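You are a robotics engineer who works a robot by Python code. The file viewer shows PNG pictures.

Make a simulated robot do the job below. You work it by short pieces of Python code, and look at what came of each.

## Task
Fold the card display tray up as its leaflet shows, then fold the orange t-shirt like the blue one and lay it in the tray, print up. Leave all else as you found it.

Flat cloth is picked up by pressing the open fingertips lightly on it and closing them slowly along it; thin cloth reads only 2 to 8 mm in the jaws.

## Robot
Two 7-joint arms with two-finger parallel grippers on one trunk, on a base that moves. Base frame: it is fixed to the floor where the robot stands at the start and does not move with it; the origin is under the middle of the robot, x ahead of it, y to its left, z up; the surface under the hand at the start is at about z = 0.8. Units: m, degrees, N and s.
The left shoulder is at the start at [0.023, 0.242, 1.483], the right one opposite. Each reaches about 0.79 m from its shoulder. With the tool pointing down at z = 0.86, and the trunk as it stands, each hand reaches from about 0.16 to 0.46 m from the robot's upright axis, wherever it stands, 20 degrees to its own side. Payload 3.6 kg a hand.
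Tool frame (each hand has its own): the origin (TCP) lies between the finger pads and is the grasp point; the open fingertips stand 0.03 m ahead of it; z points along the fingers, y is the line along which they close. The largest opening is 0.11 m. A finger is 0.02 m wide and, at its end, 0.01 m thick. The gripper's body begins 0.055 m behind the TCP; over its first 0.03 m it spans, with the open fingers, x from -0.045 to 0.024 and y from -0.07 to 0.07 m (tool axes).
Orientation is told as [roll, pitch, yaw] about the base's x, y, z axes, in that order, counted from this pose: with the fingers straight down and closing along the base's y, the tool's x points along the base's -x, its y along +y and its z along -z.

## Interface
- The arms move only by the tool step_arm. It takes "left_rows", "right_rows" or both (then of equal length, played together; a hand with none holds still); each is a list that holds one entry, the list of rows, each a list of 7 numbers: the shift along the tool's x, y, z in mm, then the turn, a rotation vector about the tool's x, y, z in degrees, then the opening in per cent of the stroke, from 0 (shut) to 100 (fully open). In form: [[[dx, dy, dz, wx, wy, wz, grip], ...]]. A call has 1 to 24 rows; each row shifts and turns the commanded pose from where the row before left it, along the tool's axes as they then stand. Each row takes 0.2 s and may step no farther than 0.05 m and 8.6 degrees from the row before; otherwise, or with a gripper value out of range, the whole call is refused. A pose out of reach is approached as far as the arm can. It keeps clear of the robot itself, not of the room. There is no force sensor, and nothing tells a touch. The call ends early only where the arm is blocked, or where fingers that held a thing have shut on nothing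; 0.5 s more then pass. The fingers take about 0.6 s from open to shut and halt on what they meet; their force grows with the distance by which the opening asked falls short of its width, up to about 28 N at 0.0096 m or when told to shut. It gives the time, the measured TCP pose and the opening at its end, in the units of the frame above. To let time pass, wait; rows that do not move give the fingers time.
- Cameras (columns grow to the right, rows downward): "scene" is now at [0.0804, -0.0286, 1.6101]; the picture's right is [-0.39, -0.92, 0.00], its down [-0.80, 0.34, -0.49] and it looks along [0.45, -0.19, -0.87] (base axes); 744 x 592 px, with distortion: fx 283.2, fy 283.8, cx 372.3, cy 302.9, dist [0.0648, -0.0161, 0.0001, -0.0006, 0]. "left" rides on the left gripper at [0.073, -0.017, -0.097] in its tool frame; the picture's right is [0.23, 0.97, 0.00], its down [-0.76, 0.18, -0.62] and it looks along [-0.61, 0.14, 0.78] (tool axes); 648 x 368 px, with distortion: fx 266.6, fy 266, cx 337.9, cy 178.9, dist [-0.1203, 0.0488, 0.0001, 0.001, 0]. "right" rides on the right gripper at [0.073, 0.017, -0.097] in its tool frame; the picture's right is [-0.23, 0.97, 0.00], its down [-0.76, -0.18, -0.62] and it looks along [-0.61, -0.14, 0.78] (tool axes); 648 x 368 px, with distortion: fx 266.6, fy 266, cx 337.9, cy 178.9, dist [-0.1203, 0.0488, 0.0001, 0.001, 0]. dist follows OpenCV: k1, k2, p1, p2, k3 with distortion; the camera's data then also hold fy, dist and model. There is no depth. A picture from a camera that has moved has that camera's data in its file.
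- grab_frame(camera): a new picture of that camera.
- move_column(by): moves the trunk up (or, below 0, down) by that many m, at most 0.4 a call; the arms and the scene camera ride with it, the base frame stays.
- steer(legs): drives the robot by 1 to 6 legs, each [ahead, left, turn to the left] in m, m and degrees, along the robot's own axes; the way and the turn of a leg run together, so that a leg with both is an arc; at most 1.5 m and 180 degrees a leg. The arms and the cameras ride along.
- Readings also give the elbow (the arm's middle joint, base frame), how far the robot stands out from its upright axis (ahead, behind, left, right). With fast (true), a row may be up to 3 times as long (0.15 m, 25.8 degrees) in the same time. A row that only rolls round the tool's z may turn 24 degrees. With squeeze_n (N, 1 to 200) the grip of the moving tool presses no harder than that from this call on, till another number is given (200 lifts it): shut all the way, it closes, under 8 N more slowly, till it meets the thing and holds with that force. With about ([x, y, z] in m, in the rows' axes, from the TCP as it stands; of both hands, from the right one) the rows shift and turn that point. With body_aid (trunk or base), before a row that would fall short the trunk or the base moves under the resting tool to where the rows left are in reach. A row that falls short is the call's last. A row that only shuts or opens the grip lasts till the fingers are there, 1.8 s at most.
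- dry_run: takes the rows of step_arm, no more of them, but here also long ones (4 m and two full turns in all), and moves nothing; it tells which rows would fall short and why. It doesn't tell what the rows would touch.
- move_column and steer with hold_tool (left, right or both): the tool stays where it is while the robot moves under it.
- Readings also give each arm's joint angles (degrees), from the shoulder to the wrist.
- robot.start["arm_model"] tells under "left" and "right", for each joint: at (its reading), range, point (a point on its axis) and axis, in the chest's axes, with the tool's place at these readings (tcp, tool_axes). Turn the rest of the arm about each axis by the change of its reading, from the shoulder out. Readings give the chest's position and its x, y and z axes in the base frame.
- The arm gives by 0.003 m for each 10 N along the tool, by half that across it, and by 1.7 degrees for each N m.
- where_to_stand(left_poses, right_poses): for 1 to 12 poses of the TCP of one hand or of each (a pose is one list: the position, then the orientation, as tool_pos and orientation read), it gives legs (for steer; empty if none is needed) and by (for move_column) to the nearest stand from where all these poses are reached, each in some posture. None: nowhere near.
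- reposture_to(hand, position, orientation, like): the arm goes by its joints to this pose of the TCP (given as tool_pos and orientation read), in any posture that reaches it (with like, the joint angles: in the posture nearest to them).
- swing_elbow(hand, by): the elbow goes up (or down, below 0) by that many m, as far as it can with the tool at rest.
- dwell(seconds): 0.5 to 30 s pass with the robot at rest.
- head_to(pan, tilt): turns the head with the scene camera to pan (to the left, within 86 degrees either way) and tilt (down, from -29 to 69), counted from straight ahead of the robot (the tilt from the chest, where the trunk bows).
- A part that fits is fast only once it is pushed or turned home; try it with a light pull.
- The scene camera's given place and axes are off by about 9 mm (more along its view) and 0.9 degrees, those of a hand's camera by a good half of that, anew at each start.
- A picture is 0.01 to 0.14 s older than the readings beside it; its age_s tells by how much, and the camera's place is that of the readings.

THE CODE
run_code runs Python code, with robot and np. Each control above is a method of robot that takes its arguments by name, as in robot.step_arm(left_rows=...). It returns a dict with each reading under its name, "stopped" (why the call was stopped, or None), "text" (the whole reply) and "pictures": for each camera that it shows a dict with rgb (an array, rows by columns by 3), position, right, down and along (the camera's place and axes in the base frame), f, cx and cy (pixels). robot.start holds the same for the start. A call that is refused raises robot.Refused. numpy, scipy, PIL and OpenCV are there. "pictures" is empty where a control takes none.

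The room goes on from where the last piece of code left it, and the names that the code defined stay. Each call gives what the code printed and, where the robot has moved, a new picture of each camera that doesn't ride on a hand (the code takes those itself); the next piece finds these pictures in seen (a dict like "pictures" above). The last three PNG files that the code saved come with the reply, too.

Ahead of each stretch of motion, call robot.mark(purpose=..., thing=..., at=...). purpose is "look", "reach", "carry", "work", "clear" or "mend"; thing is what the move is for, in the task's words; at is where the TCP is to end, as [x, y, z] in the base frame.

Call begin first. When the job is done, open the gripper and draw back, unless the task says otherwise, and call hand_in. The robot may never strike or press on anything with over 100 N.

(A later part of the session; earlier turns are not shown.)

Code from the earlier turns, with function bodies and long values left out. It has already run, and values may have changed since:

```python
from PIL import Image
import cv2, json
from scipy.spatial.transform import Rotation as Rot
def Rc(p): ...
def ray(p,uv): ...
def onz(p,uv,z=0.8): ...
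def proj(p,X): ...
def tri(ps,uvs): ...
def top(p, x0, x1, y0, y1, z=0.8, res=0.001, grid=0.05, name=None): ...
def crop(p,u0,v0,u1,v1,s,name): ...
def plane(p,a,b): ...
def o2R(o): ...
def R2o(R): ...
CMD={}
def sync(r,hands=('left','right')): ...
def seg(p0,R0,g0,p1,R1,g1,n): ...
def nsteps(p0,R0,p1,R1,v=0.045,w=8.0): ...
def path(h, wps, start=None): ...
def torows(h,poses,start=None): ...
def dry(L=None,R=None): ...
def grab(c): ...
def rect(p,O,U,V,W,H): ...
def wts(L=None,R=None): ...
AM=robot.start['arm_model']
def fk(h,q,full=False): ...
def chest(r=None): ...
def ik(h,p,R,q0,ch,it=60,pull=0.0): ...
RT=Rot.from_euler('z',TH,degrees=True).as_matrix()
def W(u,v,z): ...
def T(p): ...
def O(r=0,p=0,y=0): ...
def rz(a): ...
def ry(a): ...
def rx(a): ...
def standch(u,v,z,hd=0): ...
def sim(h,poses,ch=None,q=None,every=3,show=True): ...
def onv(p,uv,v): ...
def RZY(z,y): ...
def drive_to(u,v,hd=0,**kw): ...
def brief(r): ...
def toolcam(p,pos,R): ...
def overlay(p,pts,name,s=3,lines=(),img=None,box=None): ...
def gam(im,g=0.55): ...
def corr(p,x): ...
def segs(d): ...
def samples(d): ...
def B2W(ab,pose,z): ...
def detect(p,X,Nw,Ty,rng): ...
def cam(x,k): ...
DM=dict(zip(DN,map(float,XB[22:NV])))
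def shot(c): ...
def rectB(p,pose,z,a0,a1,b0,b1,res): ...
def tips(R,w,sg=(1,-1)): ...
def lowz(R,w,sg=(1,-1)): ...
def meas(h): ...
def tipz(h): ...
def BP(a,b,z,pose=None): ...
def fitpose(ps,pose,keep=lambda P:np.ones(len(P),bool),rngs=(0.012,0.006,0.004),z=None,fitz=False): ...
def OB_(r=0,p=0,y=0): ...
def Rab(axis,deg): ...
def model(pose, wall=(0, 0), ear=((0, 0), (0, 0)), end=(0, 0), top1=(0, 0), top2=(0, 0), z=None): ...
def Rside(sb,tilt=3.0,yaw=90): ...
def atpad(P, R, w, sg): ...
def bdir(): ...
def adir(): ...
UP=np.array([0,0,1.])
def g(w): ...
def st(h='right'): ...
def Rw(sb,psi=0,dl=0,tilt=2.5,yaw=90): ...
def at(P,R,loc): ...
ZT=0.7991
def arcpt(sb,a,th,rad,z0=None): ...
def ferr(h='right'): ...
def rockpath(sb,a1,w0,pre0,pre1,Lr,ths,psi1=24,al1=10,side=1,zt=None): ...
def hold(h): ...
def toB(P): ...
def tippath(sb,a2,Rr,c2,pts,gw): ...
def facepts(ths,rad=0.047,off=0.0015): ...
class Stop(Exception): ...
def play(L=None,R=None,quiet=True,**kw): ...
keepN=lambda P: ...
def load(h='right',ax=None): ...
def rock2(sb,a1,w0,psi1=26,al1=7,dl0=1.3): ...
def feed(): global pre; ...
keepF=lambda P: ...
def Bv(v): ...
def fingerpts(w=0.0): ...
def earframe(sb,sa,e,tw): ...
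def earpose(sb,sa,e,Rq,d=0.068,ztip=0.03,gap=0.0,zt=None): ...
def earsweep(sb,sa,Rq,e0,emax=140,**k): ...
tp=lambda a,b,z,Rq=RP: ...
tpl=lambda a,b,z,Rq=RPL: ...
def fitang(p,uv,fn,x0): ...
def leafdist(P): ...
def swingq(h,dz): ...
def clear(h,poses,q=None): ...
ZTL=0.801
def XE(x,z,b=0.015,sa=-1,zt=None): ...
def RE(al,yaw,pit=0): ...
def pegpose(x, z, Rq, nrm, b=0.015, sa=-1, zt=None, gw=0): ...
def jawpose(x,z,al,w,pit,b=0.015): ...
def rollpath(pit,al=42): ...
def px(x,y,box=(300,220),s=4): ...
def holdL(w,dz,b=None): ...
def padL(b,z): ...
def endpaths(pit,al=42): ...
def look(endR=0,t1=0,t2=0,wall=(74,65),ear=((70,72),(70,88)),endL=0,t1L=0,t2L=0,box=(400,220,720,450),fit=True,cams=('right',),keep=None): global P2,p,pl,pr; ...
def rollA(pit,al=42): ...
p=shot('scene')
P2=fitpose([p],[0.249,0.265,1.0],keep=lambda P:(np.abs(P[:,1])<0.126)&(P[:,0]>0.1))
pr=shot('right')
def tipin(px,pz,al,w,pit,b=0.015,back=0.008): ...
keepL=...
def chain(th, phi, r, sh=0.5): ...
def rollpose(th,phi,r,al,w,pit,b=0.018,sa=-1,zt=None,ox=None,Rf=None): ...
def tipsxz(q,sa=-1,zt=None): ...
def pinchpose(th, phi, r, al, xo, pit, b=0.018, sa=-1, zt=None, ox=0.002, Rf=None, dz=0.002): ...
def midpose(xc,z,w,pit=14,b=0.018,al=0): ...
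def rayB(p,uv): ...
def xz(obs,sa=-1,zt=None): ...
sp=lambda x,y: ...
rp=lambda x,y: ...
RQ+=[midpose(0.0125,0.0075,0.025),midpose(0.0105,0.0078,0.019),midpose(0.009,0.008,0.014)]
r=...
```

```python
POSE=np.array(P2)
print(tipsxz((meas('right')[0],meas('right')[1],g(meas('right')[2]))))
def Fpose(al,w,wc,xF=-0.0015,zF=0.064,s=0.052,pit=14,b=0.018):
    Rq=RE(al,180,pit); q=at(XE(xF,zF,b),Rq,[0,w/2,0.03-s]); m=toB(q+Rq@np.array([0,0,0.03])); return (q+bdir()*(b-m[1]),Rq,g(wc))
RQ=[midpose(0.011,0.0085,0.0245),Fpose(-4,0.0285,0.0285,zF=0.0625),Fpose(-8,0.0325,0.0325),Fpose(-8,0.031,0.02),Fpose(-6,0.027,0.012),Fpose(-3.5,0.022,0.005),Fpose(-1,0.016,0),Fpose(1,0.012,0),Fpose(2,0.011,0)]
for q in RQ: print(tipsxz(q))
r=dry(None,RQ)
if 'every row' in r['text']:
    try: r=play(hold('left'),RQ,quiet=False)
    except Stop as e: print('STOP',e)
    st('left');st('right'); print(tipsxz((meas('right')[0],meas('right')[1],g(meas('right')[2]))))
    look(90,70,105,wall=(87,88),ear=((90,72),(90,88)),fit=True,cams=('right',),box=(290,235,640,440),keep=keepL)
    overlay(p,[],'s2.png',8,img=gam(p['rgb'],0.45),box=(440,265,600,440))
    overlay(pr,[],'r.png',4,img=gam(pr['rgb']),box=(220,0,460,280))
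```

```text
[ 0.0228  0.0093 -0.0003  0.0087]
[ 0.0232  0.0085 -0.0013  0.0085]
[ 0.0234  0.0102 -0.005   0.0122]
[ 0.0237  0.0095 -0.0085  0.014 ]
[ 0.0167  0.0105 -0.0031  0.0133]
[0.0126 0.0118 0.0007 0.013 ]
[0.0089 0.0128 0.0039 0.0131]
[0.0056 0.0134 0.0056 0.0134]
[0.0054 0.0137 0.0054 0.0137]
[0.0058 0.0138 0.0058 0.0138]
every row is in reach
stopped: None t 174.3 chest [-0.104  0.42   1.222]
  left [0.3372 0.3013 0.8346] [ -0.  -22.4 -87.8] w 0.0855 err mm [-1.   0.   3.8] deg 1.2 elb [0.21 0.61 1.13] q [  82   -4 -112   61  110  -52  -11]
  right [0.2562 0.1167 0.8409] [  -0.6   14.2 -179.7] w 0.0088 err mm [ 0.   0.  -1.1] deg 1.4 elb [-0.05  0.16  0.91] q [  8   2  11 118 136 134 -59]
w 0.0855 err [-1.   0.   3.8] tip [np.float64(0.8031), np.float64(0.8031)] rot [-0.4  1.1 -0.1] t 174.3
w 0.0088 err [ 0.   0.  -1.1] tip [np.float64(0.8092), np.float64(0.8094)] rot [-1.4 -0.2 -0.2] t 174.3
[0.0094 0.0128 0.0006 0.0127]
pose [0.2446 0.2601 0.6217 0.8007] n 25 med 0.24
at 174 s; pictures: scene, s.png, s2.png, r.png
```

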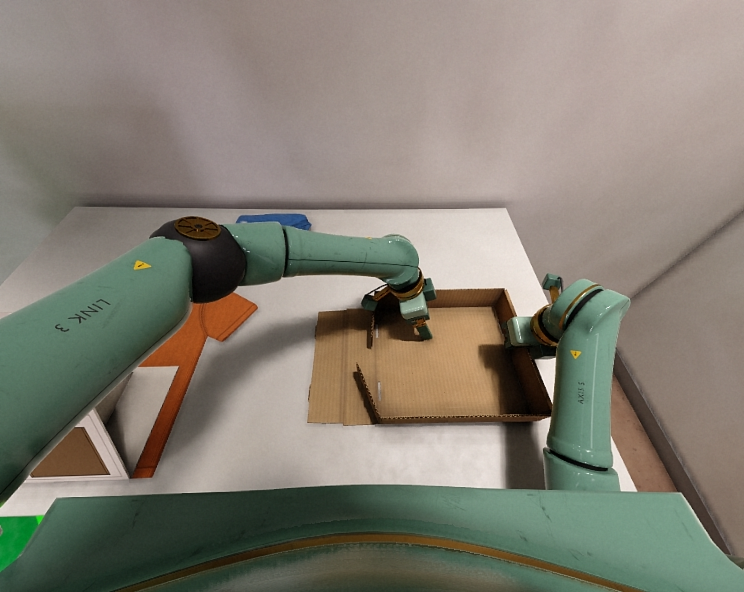

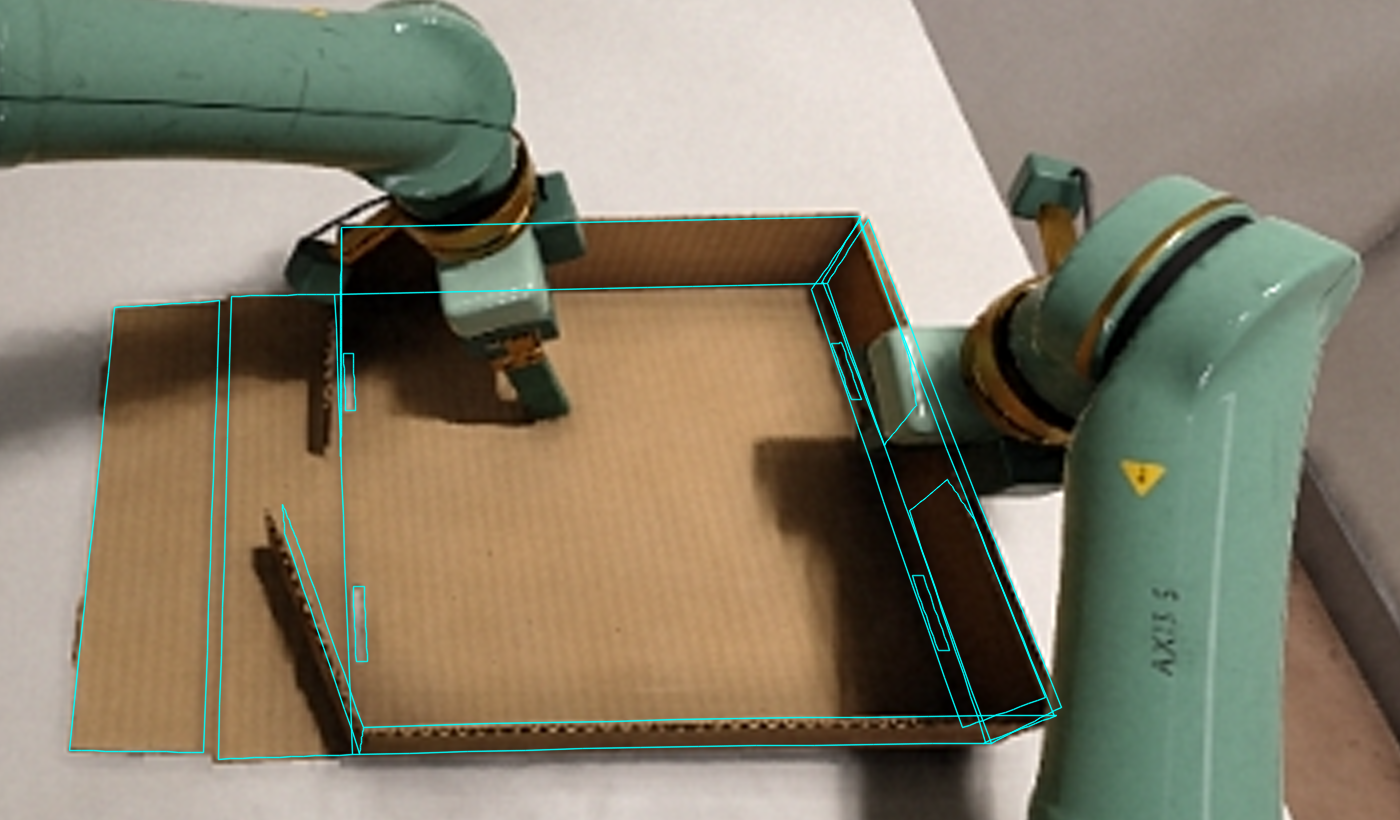

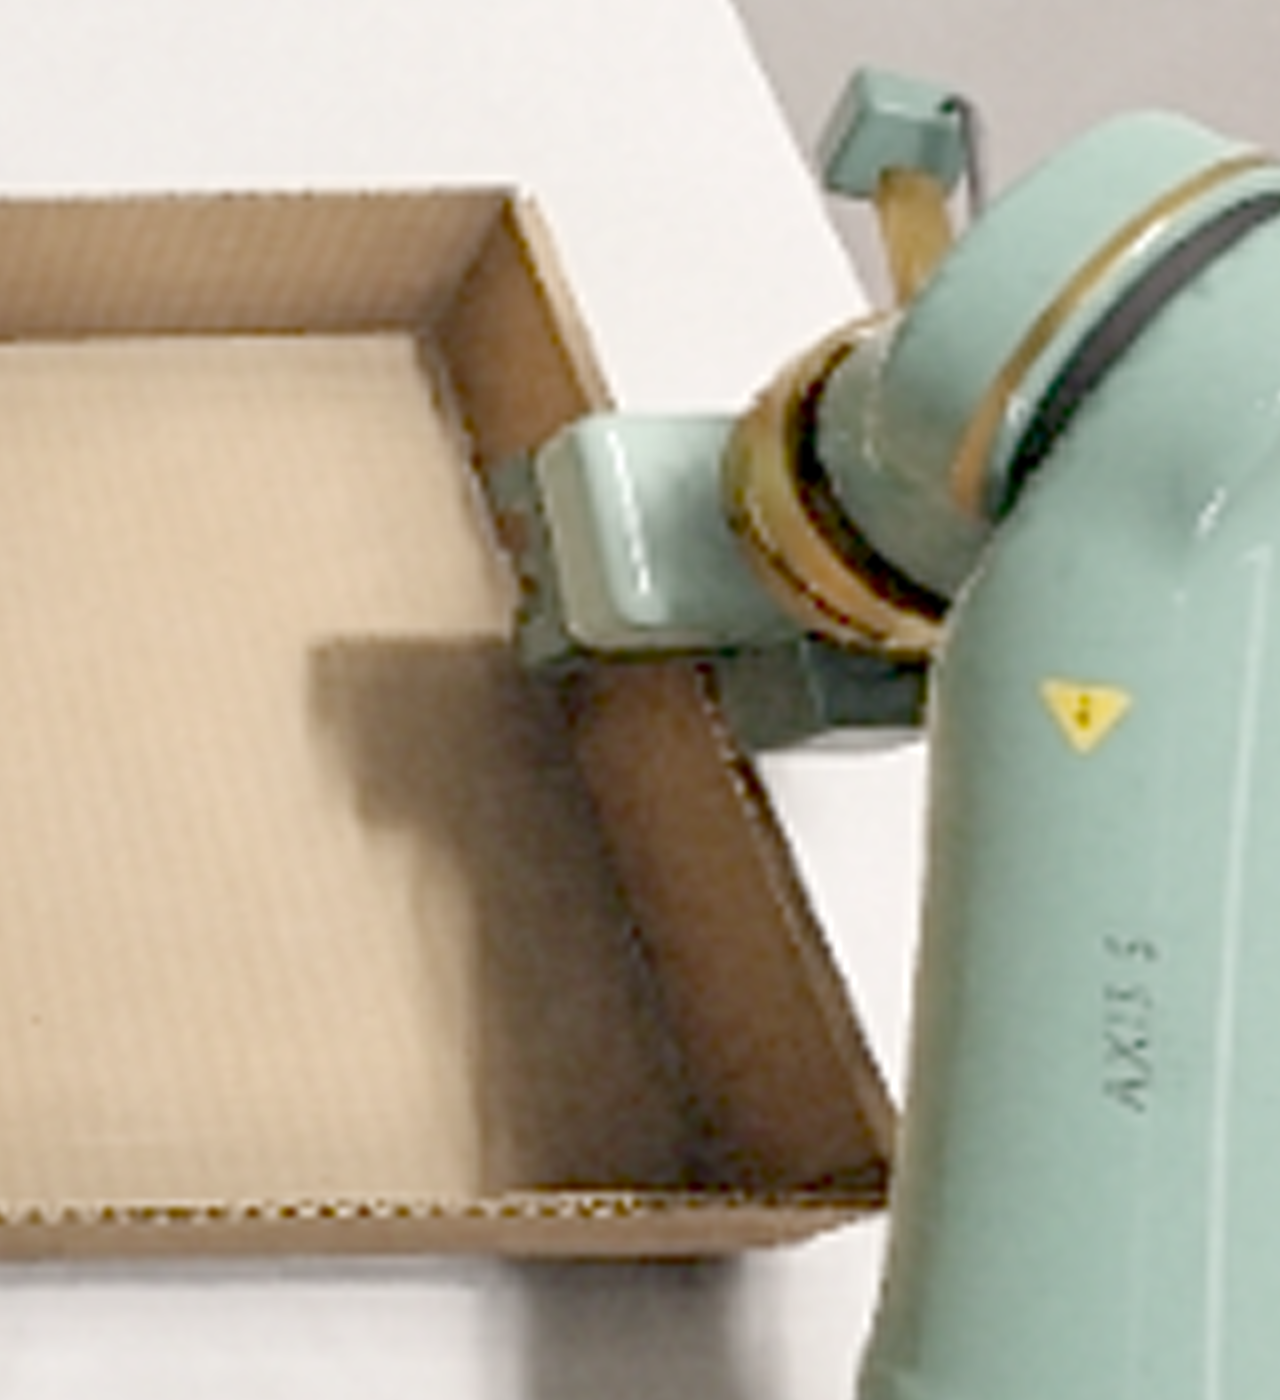

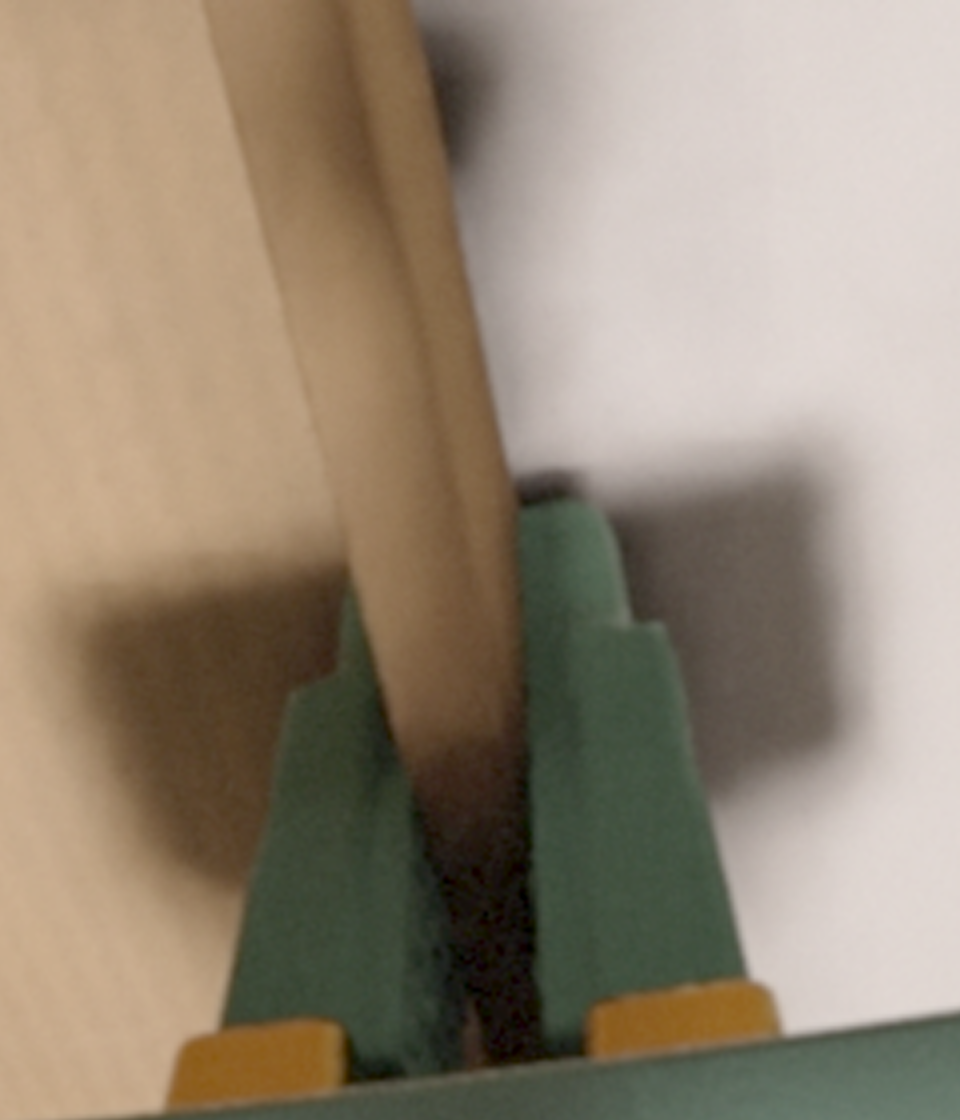

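```python
POSE=np.array(P2)
def rectify(p,sa,x,b0=-0.135,b1=0.135,z0=-0.01,z1=0.085,res=0.00025,zt=None):
    bs=np.arange(b0,b1,res); zs=np.arange(z1,z0,-res); B_,Z_=np.meshgrid(bs,zs)
    o=XE(x,0,0,sa,zt); X=o+B_.reshape(-1,1)*bdir()+Z_.reshape(-1,1)*UP
    uv=proj(p,X).astype(np.float32); im=cv2.remap(gam(p['rgb']),uv[:,0].reshape(B_.shape),uv[:,1].reshape(B_.shape),cv2.INTER_CUBIC); im=np.ascontiguousarray(im)
    for z in (0.0025,0.06,0.065,0.07):
        r_=int((z1-z)/res)
        for c in range(0,im.shape[1],40): cv2.line(im,(c,r_),(c+8,r_),(0,255,255),1)
    return im
R_a=rectify(p,-1,0.0085); Image.fromarray(R_a).save('s.png')
pr_a=pr; p_a=p
print('S',xz([(p,sp(512,208)),(p,sp(590,408)),(p,sp(880,1150)),(pr,rp(207,5)),(pr,rp(345,550))]))
overlay(p,[],'s2.png',16,img=gam(p['rgb'],0.6),box=(480,280,530,350))
```

```text
S (array([0.008 , 0.0649]), array([-0.4,  0.1,  0.3,  0.3, -0.3]))
at 174 s; pictures: s.png, s2.png
```

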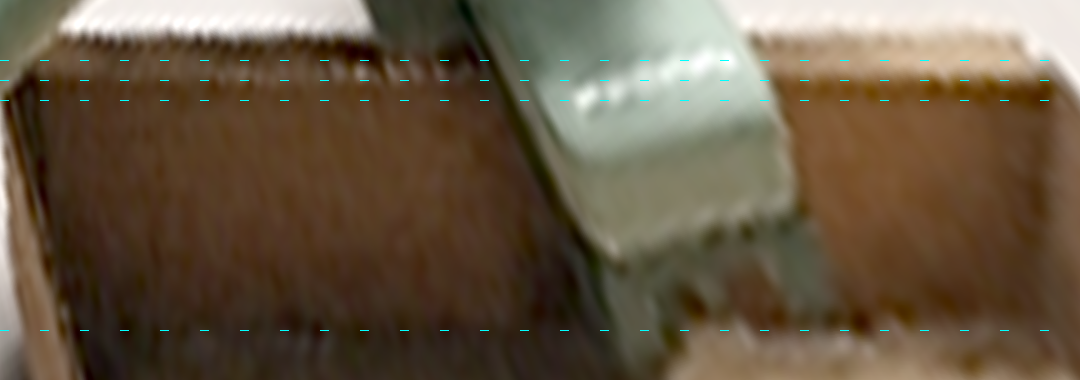

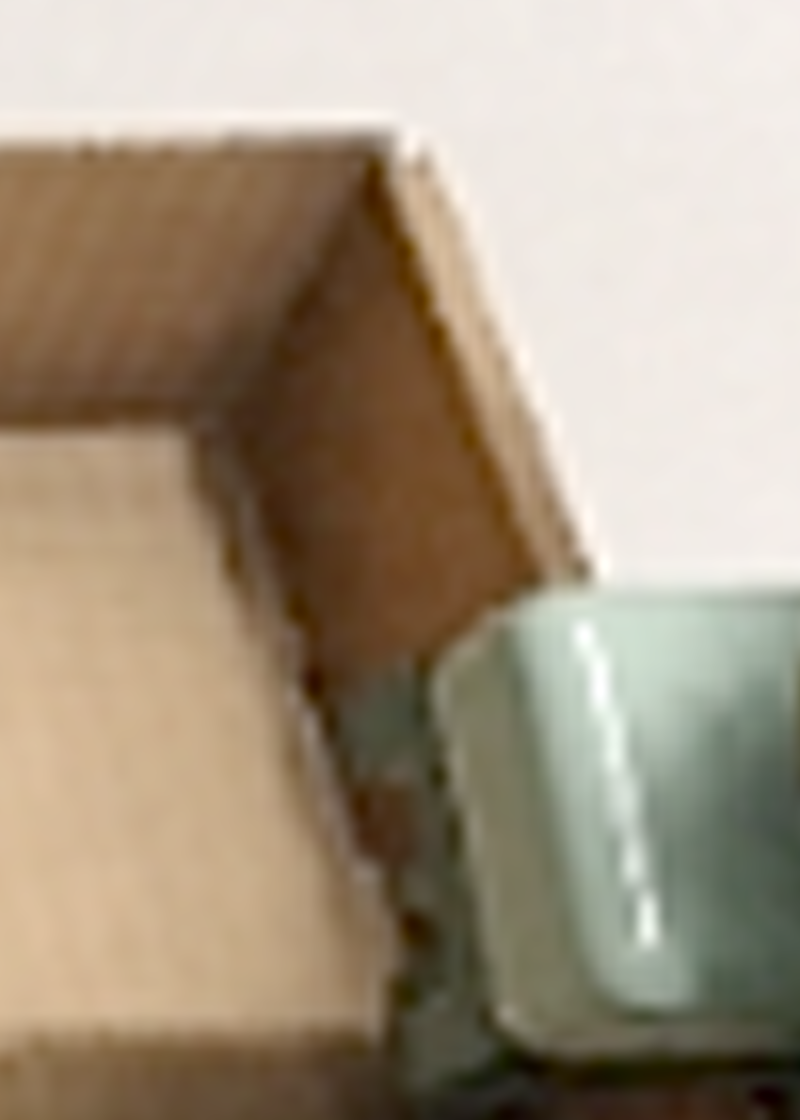

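```python
xc=0.0044
RQ=[midpose(xc,0.0125,0.0062,al=0.5),midpose(xc,0.009,0.0062,al=0),midpose(xc,0.0055,0.0062,al=-0.5),midpose(xc,0.0055,0.0062,al=-0.5)]
robot.mark(purpose='work',thing='right inner wall of the tray (press down into its slots)',at=[float(x) for x in RQ[-1][0]])
try:
    r=play(hold('left'),RQ); st('right'); print(tipsxz((meas('right')[0],meas('right')[1],g(meas('right')[2]))))
    p_b=shot('scene'); pr_b=shot('right')
    r=play(hold('left'),[midpose(xc+0.001,0.012,0.017),midpose(xc+0.002,0.016,0.022)],quiet=False)
except Stop as e: print('STOP',e)
st('left');st('right'); print(tipsxz((meas('right')[0],meas('right')[1],g(meas('right')[2]))))
look(90,90,90,wall=(87,88),ear=((90,72),(90,88)),fit=True,cams=('right',),box=(290,235,640,440),keep=keepL)
Image.fromarray(np.vstack([R_a,rectify(p_b,-1,0.0085),rectify(p,-1,0.0085)])).save('s2.png')
Image.fromarray(np.hstack([overlay(q,[],None,3,img=gam(q['rgb']),box=(250,0,420,280)) for q in (pr_a,pr_b,pr)])).save('r.png')
```

```text
w 0.0095 err [-0.3 -0.7  5.6] tip [np.float64(0.8078), np.float64(0.8077)] rot [ 0.2 -0.5 -0.2] t 175.1
[ 0.0085  0.0111 -0.001   0.0112]
stopped: None t 175.8 chest [-0.104  0.42   1.222]
  left [0.3372 0.3012 0.8346] [  0.1 -22.4 -87.9] w 0.0855 err mm [-1.  -0.1  3.8] deg 1.1 elb [0.21 0.61 1.13] q [  82   -4 -112   61  110  -52  -11]
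  right [0.2567 0.1196 0.8436] [   0.3   14.1 -179.5] w 0.0224 err mm [-0.2  0.2 -0.6] deg 0.4 elb [-0.05  0.16  0.91] q [  8   2   9 118 134 135 -59]
w 0.0855 err [-1.  -0.1  3.8] tip [np.float64(0.8031), np.float64(0.803)] rot [-0.4  1.  -0.2] t 175.8
w 0.0224 err [-0.2  0.2 -0.6] tip [np.float64(0.8121), np.float64(0.812)] rot [-0.3 -0.1 -0.2] t 175.8
[ 0.0176  0.0153 -0.0048  0.0155]
pose [0.2448 0.2601 0.6933 0.8007] n 25 med 0.25
at 176 s; pictures: scene, s.png, s2.png, r.png
```

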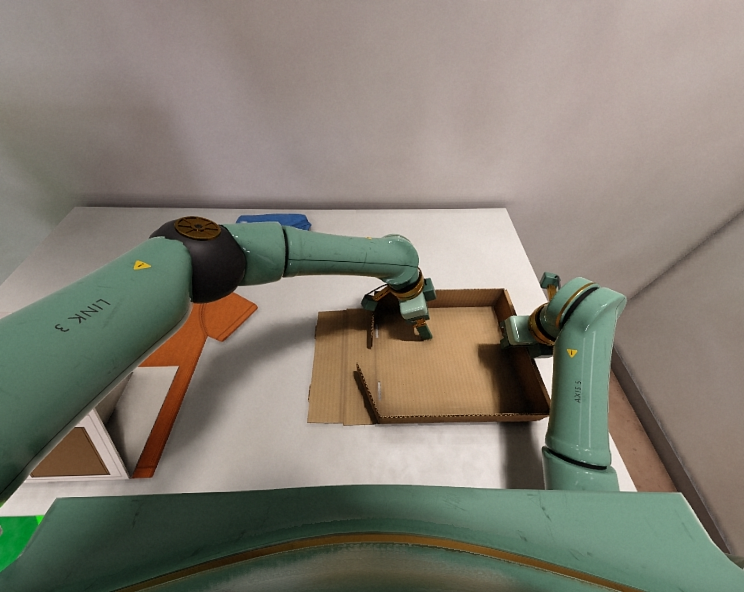

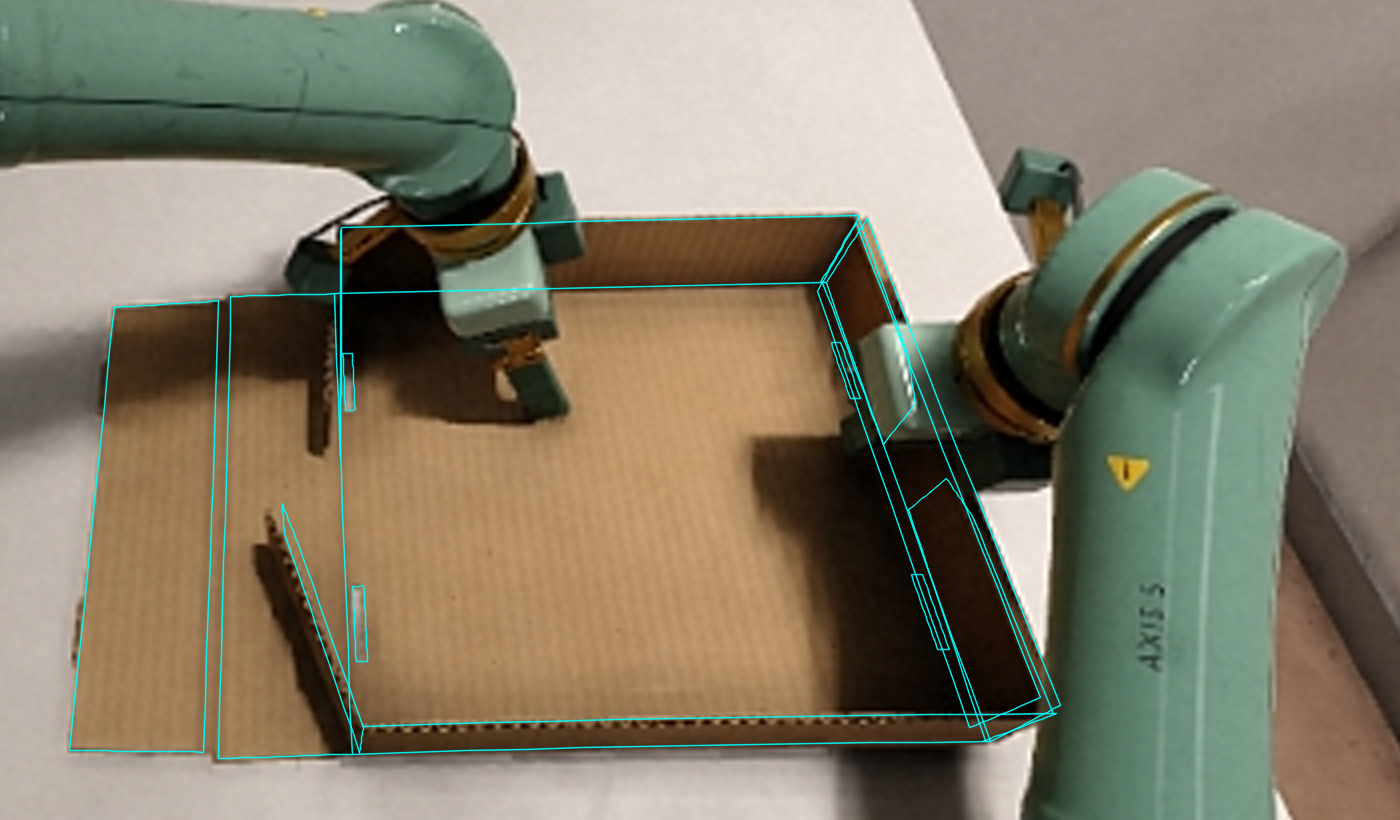

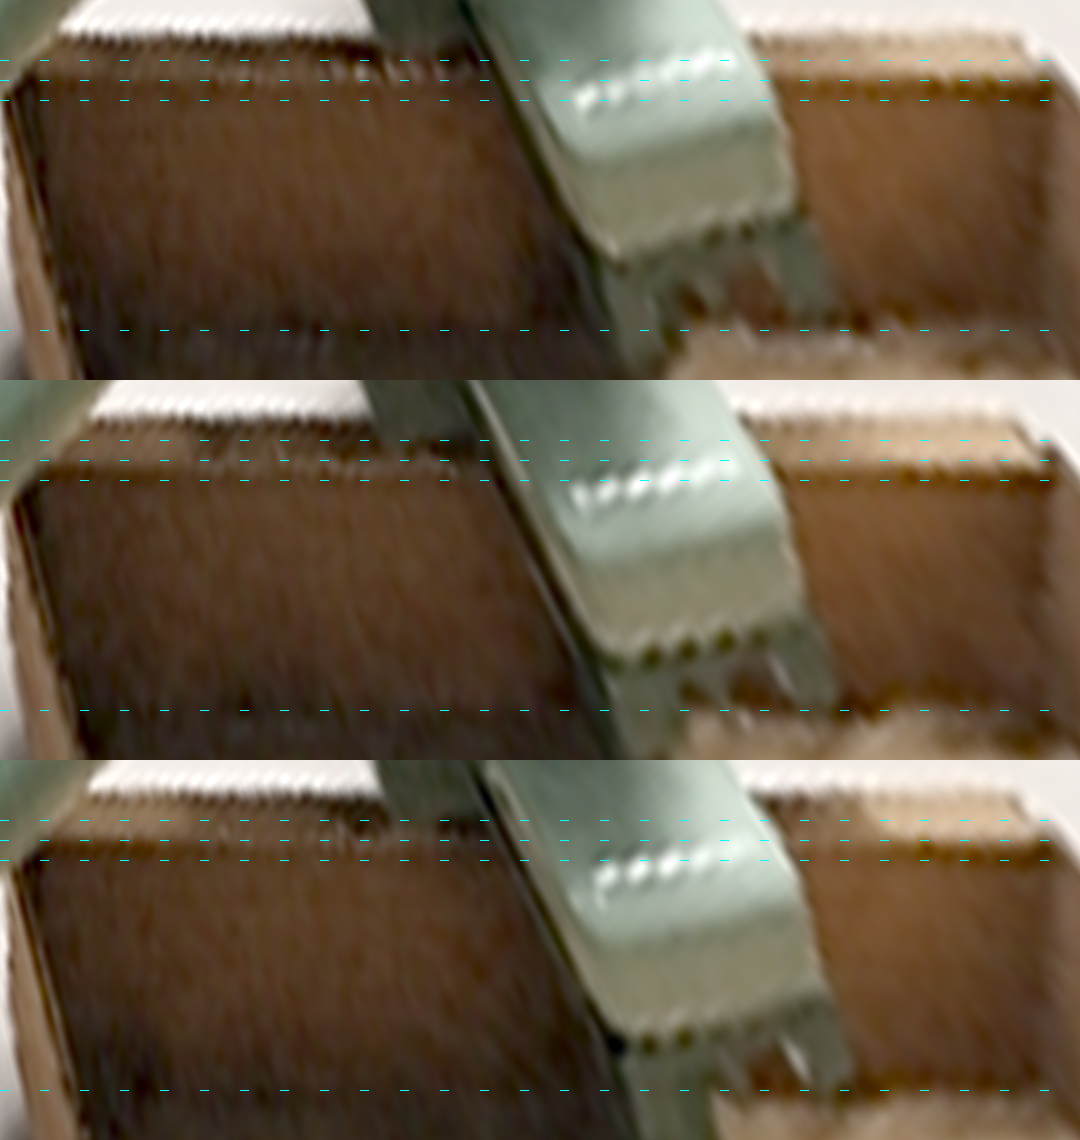

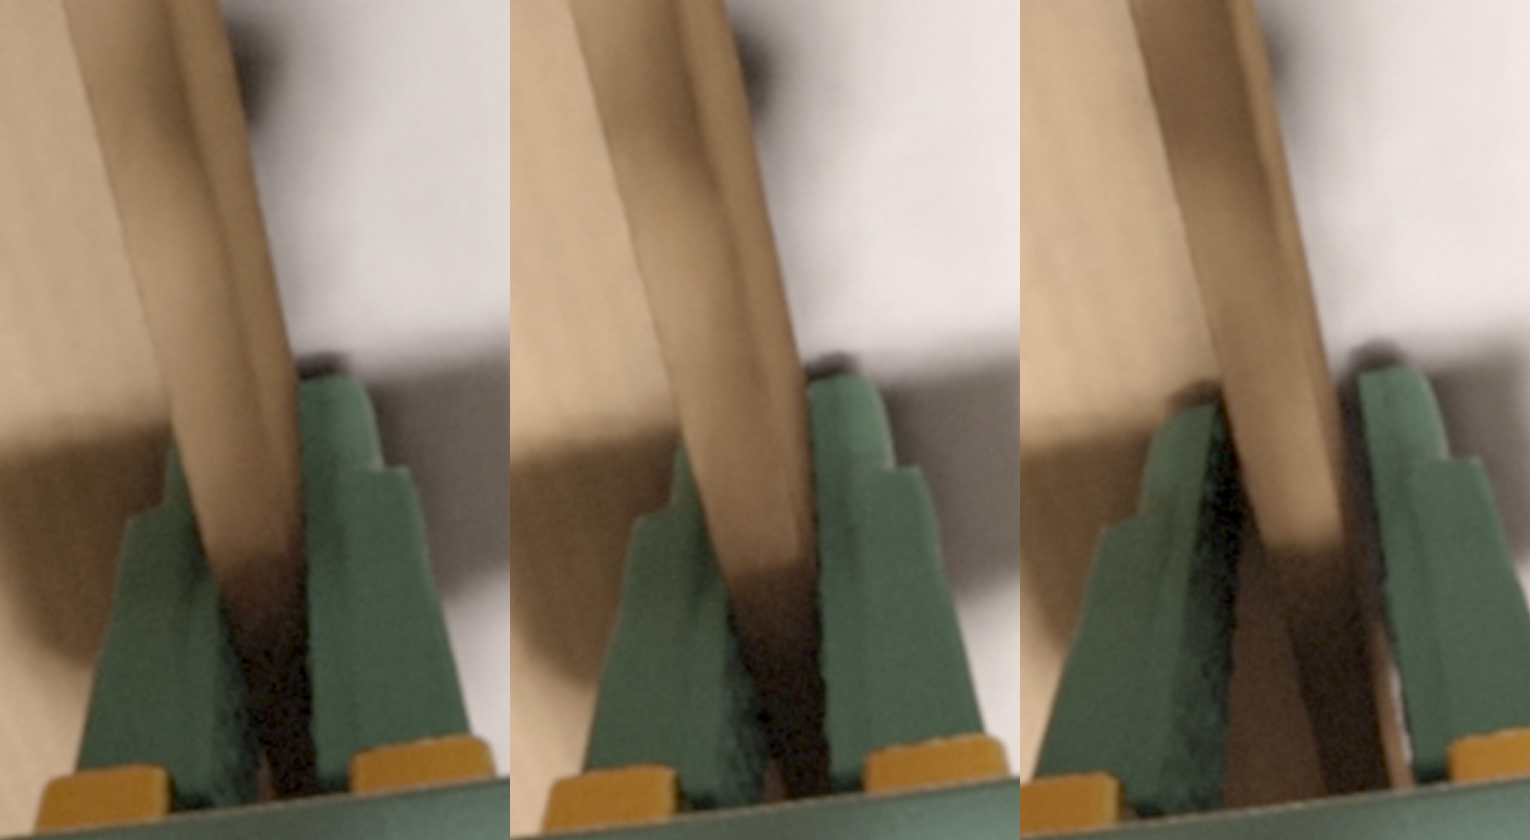

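```python
POSE=np.array(P2)
print(AM['left']['range'])
for uv in ([px(268,512,(290,235),4)],):
    pass
def REL(al,pit,yaw=180): return RT@rz(POSE[2])@rx(-al)@ry(-pit)@o2R([0,0,yaw])
def peg(a_,b_,z_,Rq,gw=0): return (at(BP(a_,b_,ZTL+z_),Rq,[0,0,0.03]),Rq,gw)
def lpeg(x,z,Rq,nrm,b=0.0): return pegpose(x,z,Rq,nrm,b=b,sa=1,zt=ZTL)
for pit in (10,20):
  for yaw in (180,):
    Rq=REL(42,pit,yaw); nn_=(0.7,0.7)
    W_=[(CMD['left'][0]+UP*0.08,None,60),peg(0.19,0.07,0.08,REL(15,pit,-120)),peg(0.19,0.07,0.03,REL(10,pit,-135)),peg(0.09,0.11,0.03,REL(5,pit,-135)),peg(0.2,-0.06,0.03,REL(10,pit,-160)),peg(0.09,-0.11,0.03,REL(5,pit,-160)),peg(0.2,0,0.05,REL(25,pit,yaw)),lpeg(-0.15,0.02,Rq,nn_),lpeg(-0.11,0.02,Rq,nn_),lpeg(-0.064,0.055,Rq,nn_),lpeg(-0.02,0.116,REL(34,pit,yaw),nn_),lpeg(0.03,0.09,REL(27,pit,yaw),nn_),lpeg(0.03,0.04,REL(0,pit,yaw),nn_),lpeg(0.01,0.01,REL(-8,pit,yaw),nn_)]
    Lp=path('left',W_); print('pit',pit,'yaw',yaw,len(Lp)); sim('left',Lp,every=4); clear('left',Lp); dry(Lp,None)
```

```text
[[-66.0, 170.0], [-23.0, 147.0], [-147.0, 147.0], [2.0, 144.0], [-164.0, 164.0], [-164.0, 164.0], [-172.0, 172.0]]
pit 10 yaw 180 40
0 [0.338 0.301 0.871] q [  87   -3 -111   67  110  -54   -6] err 0.0000 elb [0.22 0.62 1.16] wr [0.33 0.37 1.05]
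4 [0.32  0.396 0.91 ] q [  97   14 -114   94   98  -56   -8] err 0.0000 elb [0.23 0.71 1.21] wr [0.3  0.45 1.09]
8 [0.307 0.457 0.877] q [  94   21 -117  102   86  -60  -22] err 0.0000 elb [0.22 0.75 1.19] wr [0.27 0.49 1.06]
12 [0.348 0.354 0.86 ] q [  89   -3 -113   71   99  -69  -34] err 0.0000 elb [0.22 0.62 1.16] wr [0.32 0.37 1.05]
16 [0.211 0.442 0.86 ] q [  90   17 -119  116   75  -71  -22] err 0.0000 elb [0.22 0.73 1.17] wr [0.18 0.47 1.04]
20 [0.129 0.351 0.86 ] q [  86   -4 -116  112   83  -87   -7] err 0.0000 elb [0.22 0.61 1.15] wr [0.1  0.37 1.05]
24 [0.237 0.472 0.878] q [  88   35 -116  120   65  -51  -62] err 0.0000 elb [0.19 0.81 1.17] wr [0.2  0.55 1.05]
28 [0.236 0.541 0.833] q [  78   52 -118  114   60  -17  -95] err 0.0000 elb [0.12 0.89 1.14] wr [0.2  0.67 0.97]
32 [0.237 0.449 0.932] q [  87   38 -107  124   68  -50  -65] err 0.0000 elb [0.18 0.83 1.17] wr [0.2  0.55 1.09]
36 [0.238 0.392 0.887] q [  89   14 -111  109   80  -72  -53] err 0.0000 elb [0.22 0.71 1.17] wr [0.2  0.44 1.07]
39 [0.238 0.404 0.837] q [  87    0 -117   95   94  -88  -51] err 0.0000 elb [0.22 0.63 1.15] wr [0.21 0.38 1.02]
leaflet dist 0.035 at elb [0.11 0.9  1.17] lowest elbow 1.13 ikerr 0.0000 last q [  87.    0. -117.   95.   94.  -88.  -51.] elb [0.22 0.63 1.15]
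every row is in reach
pit 20 yaw 180 40
0 [0.338 0.301 0.871] q [  87   -3 -111   67  110  -54   -6] err 0.0000 elb [0.22 0.62 1.16] wr [0.33 0.37 1.05]
4 [0.317 0.395 0.909] q [  99   13 -118   98   87  -54    4] err 0.0000 elb [0.23 0.7  1.22] wr [0.28 0.45 1.09]
8 [0.302 0.456 0.875] q [  95   20 -121  108   68  -62   -3] err 0.0000 elb [0.22 0.74 1.2 ] wr [0.24 0.49 1.05]
12 [0.343 0.354 0.859] q [  90   -2 -117   79   84  -68  -19] err 0.0000 elb [0.22 0.62 1.17] wr [0.28 0.37 1.04]
16 [0.206 0.442 0.859] q [  90   14 -123  121   64  -80   -6] err 0.0000 elb [0.22 0.71 1.17] wr [0.14 0.47 1.04]
20 [0.123 0.351 0.859] q [  83   -8 -118  114   78  -99    6] err 0.0000 elb [0.21 0.59 1.13] wr [0.06 0.37 1.04]
24 [0.232 0.472 0.877] q [  89   32 -121  125   45  -59  -40] err 0.0000 elb [0.19 0.8  1.17] wr [0.17 0.55 1.04]
28 [0.231 0.539 0.831] q [  72   53 -116  119   15  -25  -51] err 0.0000 elb [0.1  0.89 1.12] wr [0.16 0.66 0.96]
32 [0.232 0.448 0.93 ] q [  89   36 -113  130   47  -57  -41] err 0.0000 elb [0.18 0.82 1.17] wr [0.17 0.55 1.08]
36 [0.233 0.392 0.884] q [  89   11 -115  114   68  -78  -37] err 0.0000 elb [0.22 0.69 1.17] wr [0.17 0.43 1.06]
39 [0.233 0.404 0.834] q [  86   -1 -120  100   84  -93  -39] err 0.0000 elb [0.22 0.63 1.15] wr [0.17 0.38 1.01]
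leaflet dist 0.051 at elb [0.08 0.91 1.14] lowest elbow 1.12 ikerr 0.0000 last q [  86.   -1. -120.  100.   84.  -93.  -39.] elb [0.22 0.63 1.15]
left hand would fall short: row 12, 13 (row 12: the arm would meet the robot's body; short by 0.02 m and 1.0 degrees; another posture of the arm reaches the last pose; with body_aid the robot looks for a place from which the rows are in reach)
at 176 s; pictures: scene
```

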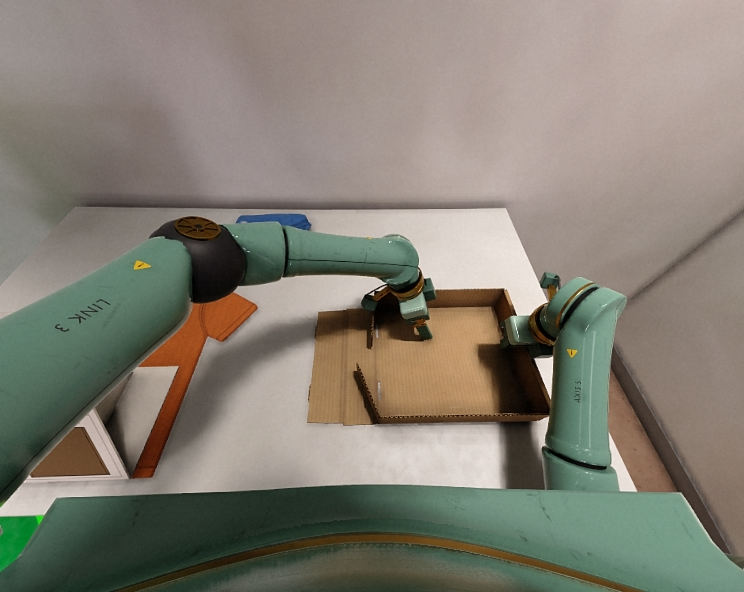

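```python
POSE_here=np.array(POSE)
def lwork(pit,al=42):
    Rq=REL(al,pit); nn_=(0.7,0.7)
    return [lpeg(-0.145,0.025,Rq,nn_),lpeg(-0.105,0.022,Rq,nn_),lpeg(-0.064,0.055,Rq,nn_),lpeg(-0.02,0.116,REL(34,pit),nn_),lpeg(0.03,0.09,REL(27,pit),nn_),lpeg(0.03,0.04,REL(0,pit),nn_),lpeg(0.01,0.01,REL(-8,pit),nn_)]
for du,dv,pit,al in ((0.0,-0.10,10,42),(0.025,-0.10,10,42),(0.0,-0.10,10,35),(0.025,-0.10,18,36)):
    POSE=np.array(POSE_here)
    W_=[(CMD['left'][0]+UP*0.08,None,60),peg(0.19,0.07,0.08,REL(15,5,-120)),peg(0.19,0.07,0.03,REL(10,5,-135)),peg(0.09,0.11,0.03,REL(5,5,-135)),peg(0.2,-0.06,0.03,REL(10,3,-160)),peg(0.09,-0.11,0.03,REL(5,0,-160)),peg(0.17,0,0.06,REL(15,pit,180))]
    POSE=POSE_here+[du,dv,0]
    Lp=path('left',W_+lwork(pit,al)); print(du,dv,pit,al); clear('left',Lp); dry(Lp,None)
    Rp=path('right',[midpose(0.0044,0.012,0,al=0),midpose(0.0044,0.012,0,al=7)]); dry(None,Rp)
POSE=np.array(POSE_here)
# ear angles on the left, now
p=shot('scene'); pl=shot('left')
Ls=[]
for e0,e1 in ((64,78),(68,82),(72,86)):
    M=model(POSE,wall=(86,86.5),ear=((90,e0),(90,e1))); Ls+=[M['e01'],M['e11']]
overlay(p,[],'s.png',8,lines=Ls,img=gam(p['rgb']),box=(330,285,430,435)); overlay(pl,[],'l.png',2,lines=Ls,img=gam(pl['rgb']))
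```

```text
0.0 -0.1 10 42
leaflet dist 0.043 at elb [0.17 0.8  1.09] lowest elbow 1.09 ikerr 0.0000 last q [  79.  -16. -110.   72.   97.  -96.  -55.] elb [0.19 0.55 1.12]
every row is in reach
every row is in reach
0.025 -0.1 10 42
leaflet dist 0.044 at elb [0.17 0.8  1.1 ] lowest elbow 1.09 ikerr 0.0000 last q [  80.  -16. -110.   67.   98.  -93.  -61.] elb [0.19 0.55 1.13]
every row is in reach
every row is in reach
0.0 -0.1 10 35
leaflet dist 0.046 at elb [0.17 0.81 1.1 ] lowest elbow 1.10 ikerr 0.0000 last q [  80.  -16. -111.   72.   97.  -95.  -55.] elb [0.19 0.55 1.12]
every row is in reach
every row is in reach
0.025 -0.1 18 36
leaflet dist 0.045 at elb [0.17 0.8  1.1 ] lowest elbow 1.10 ikerr 0.0000 last q [  79.  -16. -112.   72.   89.  -95.  -53.] elb [0.19 0.55 1.12]
every row is in reach
every row is in reach
at 176 s; pictures: scene, s.png, l.png
```

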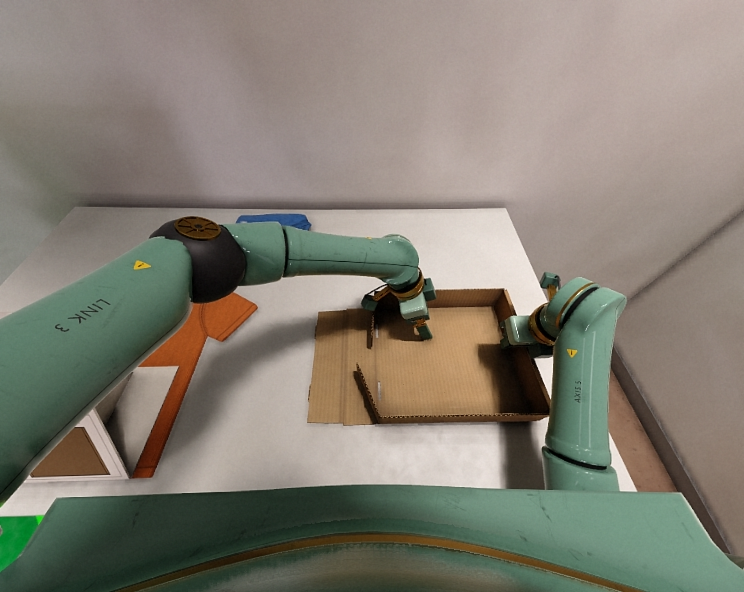

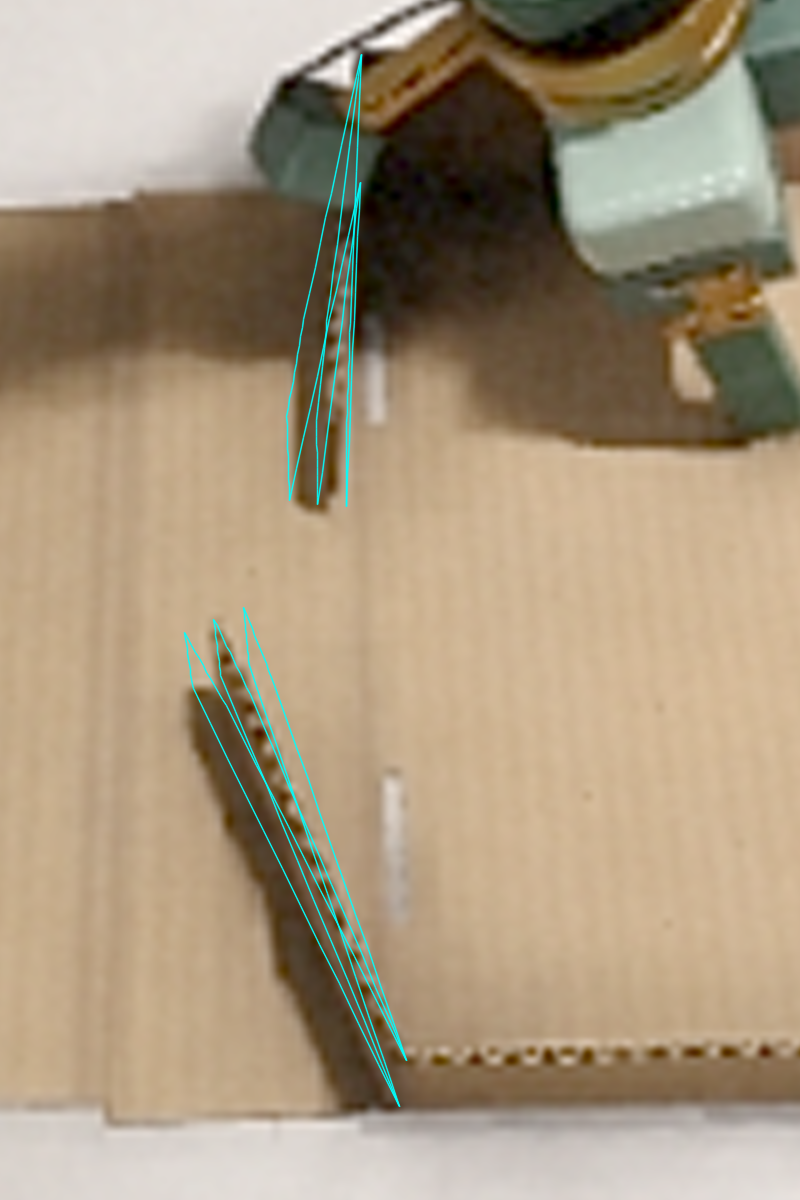

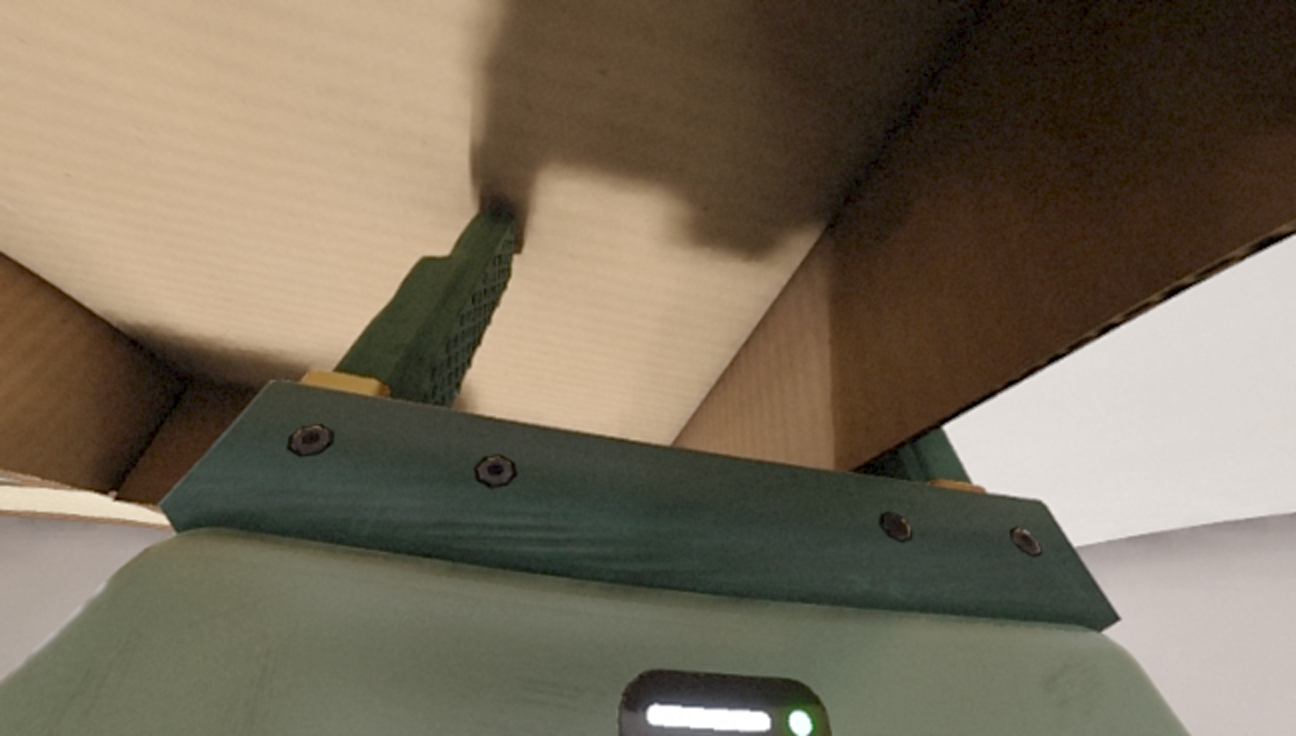

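```python
def earsweep(R1,R2):
    H=np.array([0.1437,-0.1286]); o=[]
    for t,ang in zip(np.linspace(0,1,8),np.linspace(62,171,8)):
        d=np.array([np.cos(np.radians(ang)),np.sin(np.radians(ang))]); n=np.array([d[1],-d[0]])
        Rq=Rot.from_rotvec(Rot.from_matrix(R2@R1.T).as_rotvec()*t).as_matrix()@R1
        # peg corners up to the ear's top
        cs=np.array([[x_,y_,z_] for x_ in(-.01,.01) for y_,z_ in((-.01,.03),(.01,.03),(-.015,.008),(.015,.008))])@Rq.T-Rq@[0,0,0.03]
        off=-(cs@Bv([n[0],n[1],0])).min()+0.00125
        c=H+0.062*d+off*n; o.append(peg(c[0],c[1],0.028,Rq))
    return o
for dz in (0.03,0.05,0.07):
  q0,pts=swingq('left',dz); print('swing',dz,np.round(q0),np.round(T(pts[3]),2))
  for du,dv,pit,al in ((0.02,-0.10,10,42),(0.02,-0.06,10,42)):
    POSE=np.array(POSE_here); es=earsweep(REL(8,3,-135),REL(3,0,-175))
    W_=[(CMD['left'][0]+UP*0.08,None,60),peg(0.17,-0.03,0.085,REL(10,5,-125))]+es+[peg(0.15,-0.0,0.06,REL(15,pit,180))]
    POSE=POSE_here+[du,dv,0]
    Lp=path('left',W_+lwork(pit,al)); clear('left',Lp,q0)
POSE=np.array(POSE_here)
```

```text
swing 0.03 [  89.   -8. -125.   60.  121.  -42.  -16.] [0.22 0.59 1.16]
leaflet dist 0.052 at elb [0.17 0.81 1.11] lowest elbow 1.11 ikerr 0.0000 last q [  82.  -17. -114.   68.  100.  -90.  -60.] elb [0.2  0.54 1.14]
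leaflet dist 0.047 at elb [0.15 0.86 1.15] lowest elbow 1.12 ikerr 0.0000 last q [  86.  -11. -117.   78.  100.  -86.  -58.] elb [0.21 0.58 1.15]
swing 0.05 [  89.   -9. -127.   60.  124.  -41.  -17.] [0.22 0.59 1.16]
leaflet dist 0.052 at elb [0.17 0.81 1.11] lowest elbow 1.11 ikerr 0.0000 last q [  83.  -17. -114.   68.  100.  -90.  -60.] elb [0.2  0.54 1.14]
leaflet dist 0.047 at elb [0.15 0.86 1.15] lowest elbow 1.13 ikerr 0.0000 last q [  87.  -11. -117.   78.  100.  -86.  -58.] elb [0.21 0.57 1.15]
swing 0.07 [  89.   -9. -127.   60.  124.  -41.  -17.] [0.22 0.59 1.16]
leaflet dist 0.052 at elb [0.17 0.81 1.11] lowest elbow 1.11 ikerr 0.0000 last q [  83.  -17. -114.   68.  100.  -90.  -60.] elb [0.2  0.54 1.14]
leaflet dist 0.047 at elb [0.15 0.86 1.15] lowest elbow 1.13 ikerr 0.0000 last q [  87.  -11. -117.   78.  100.  -86.  -58.] elb [0.21 0.57 1.15]
at 176 s; pictures: none, as the robot has not moved
```

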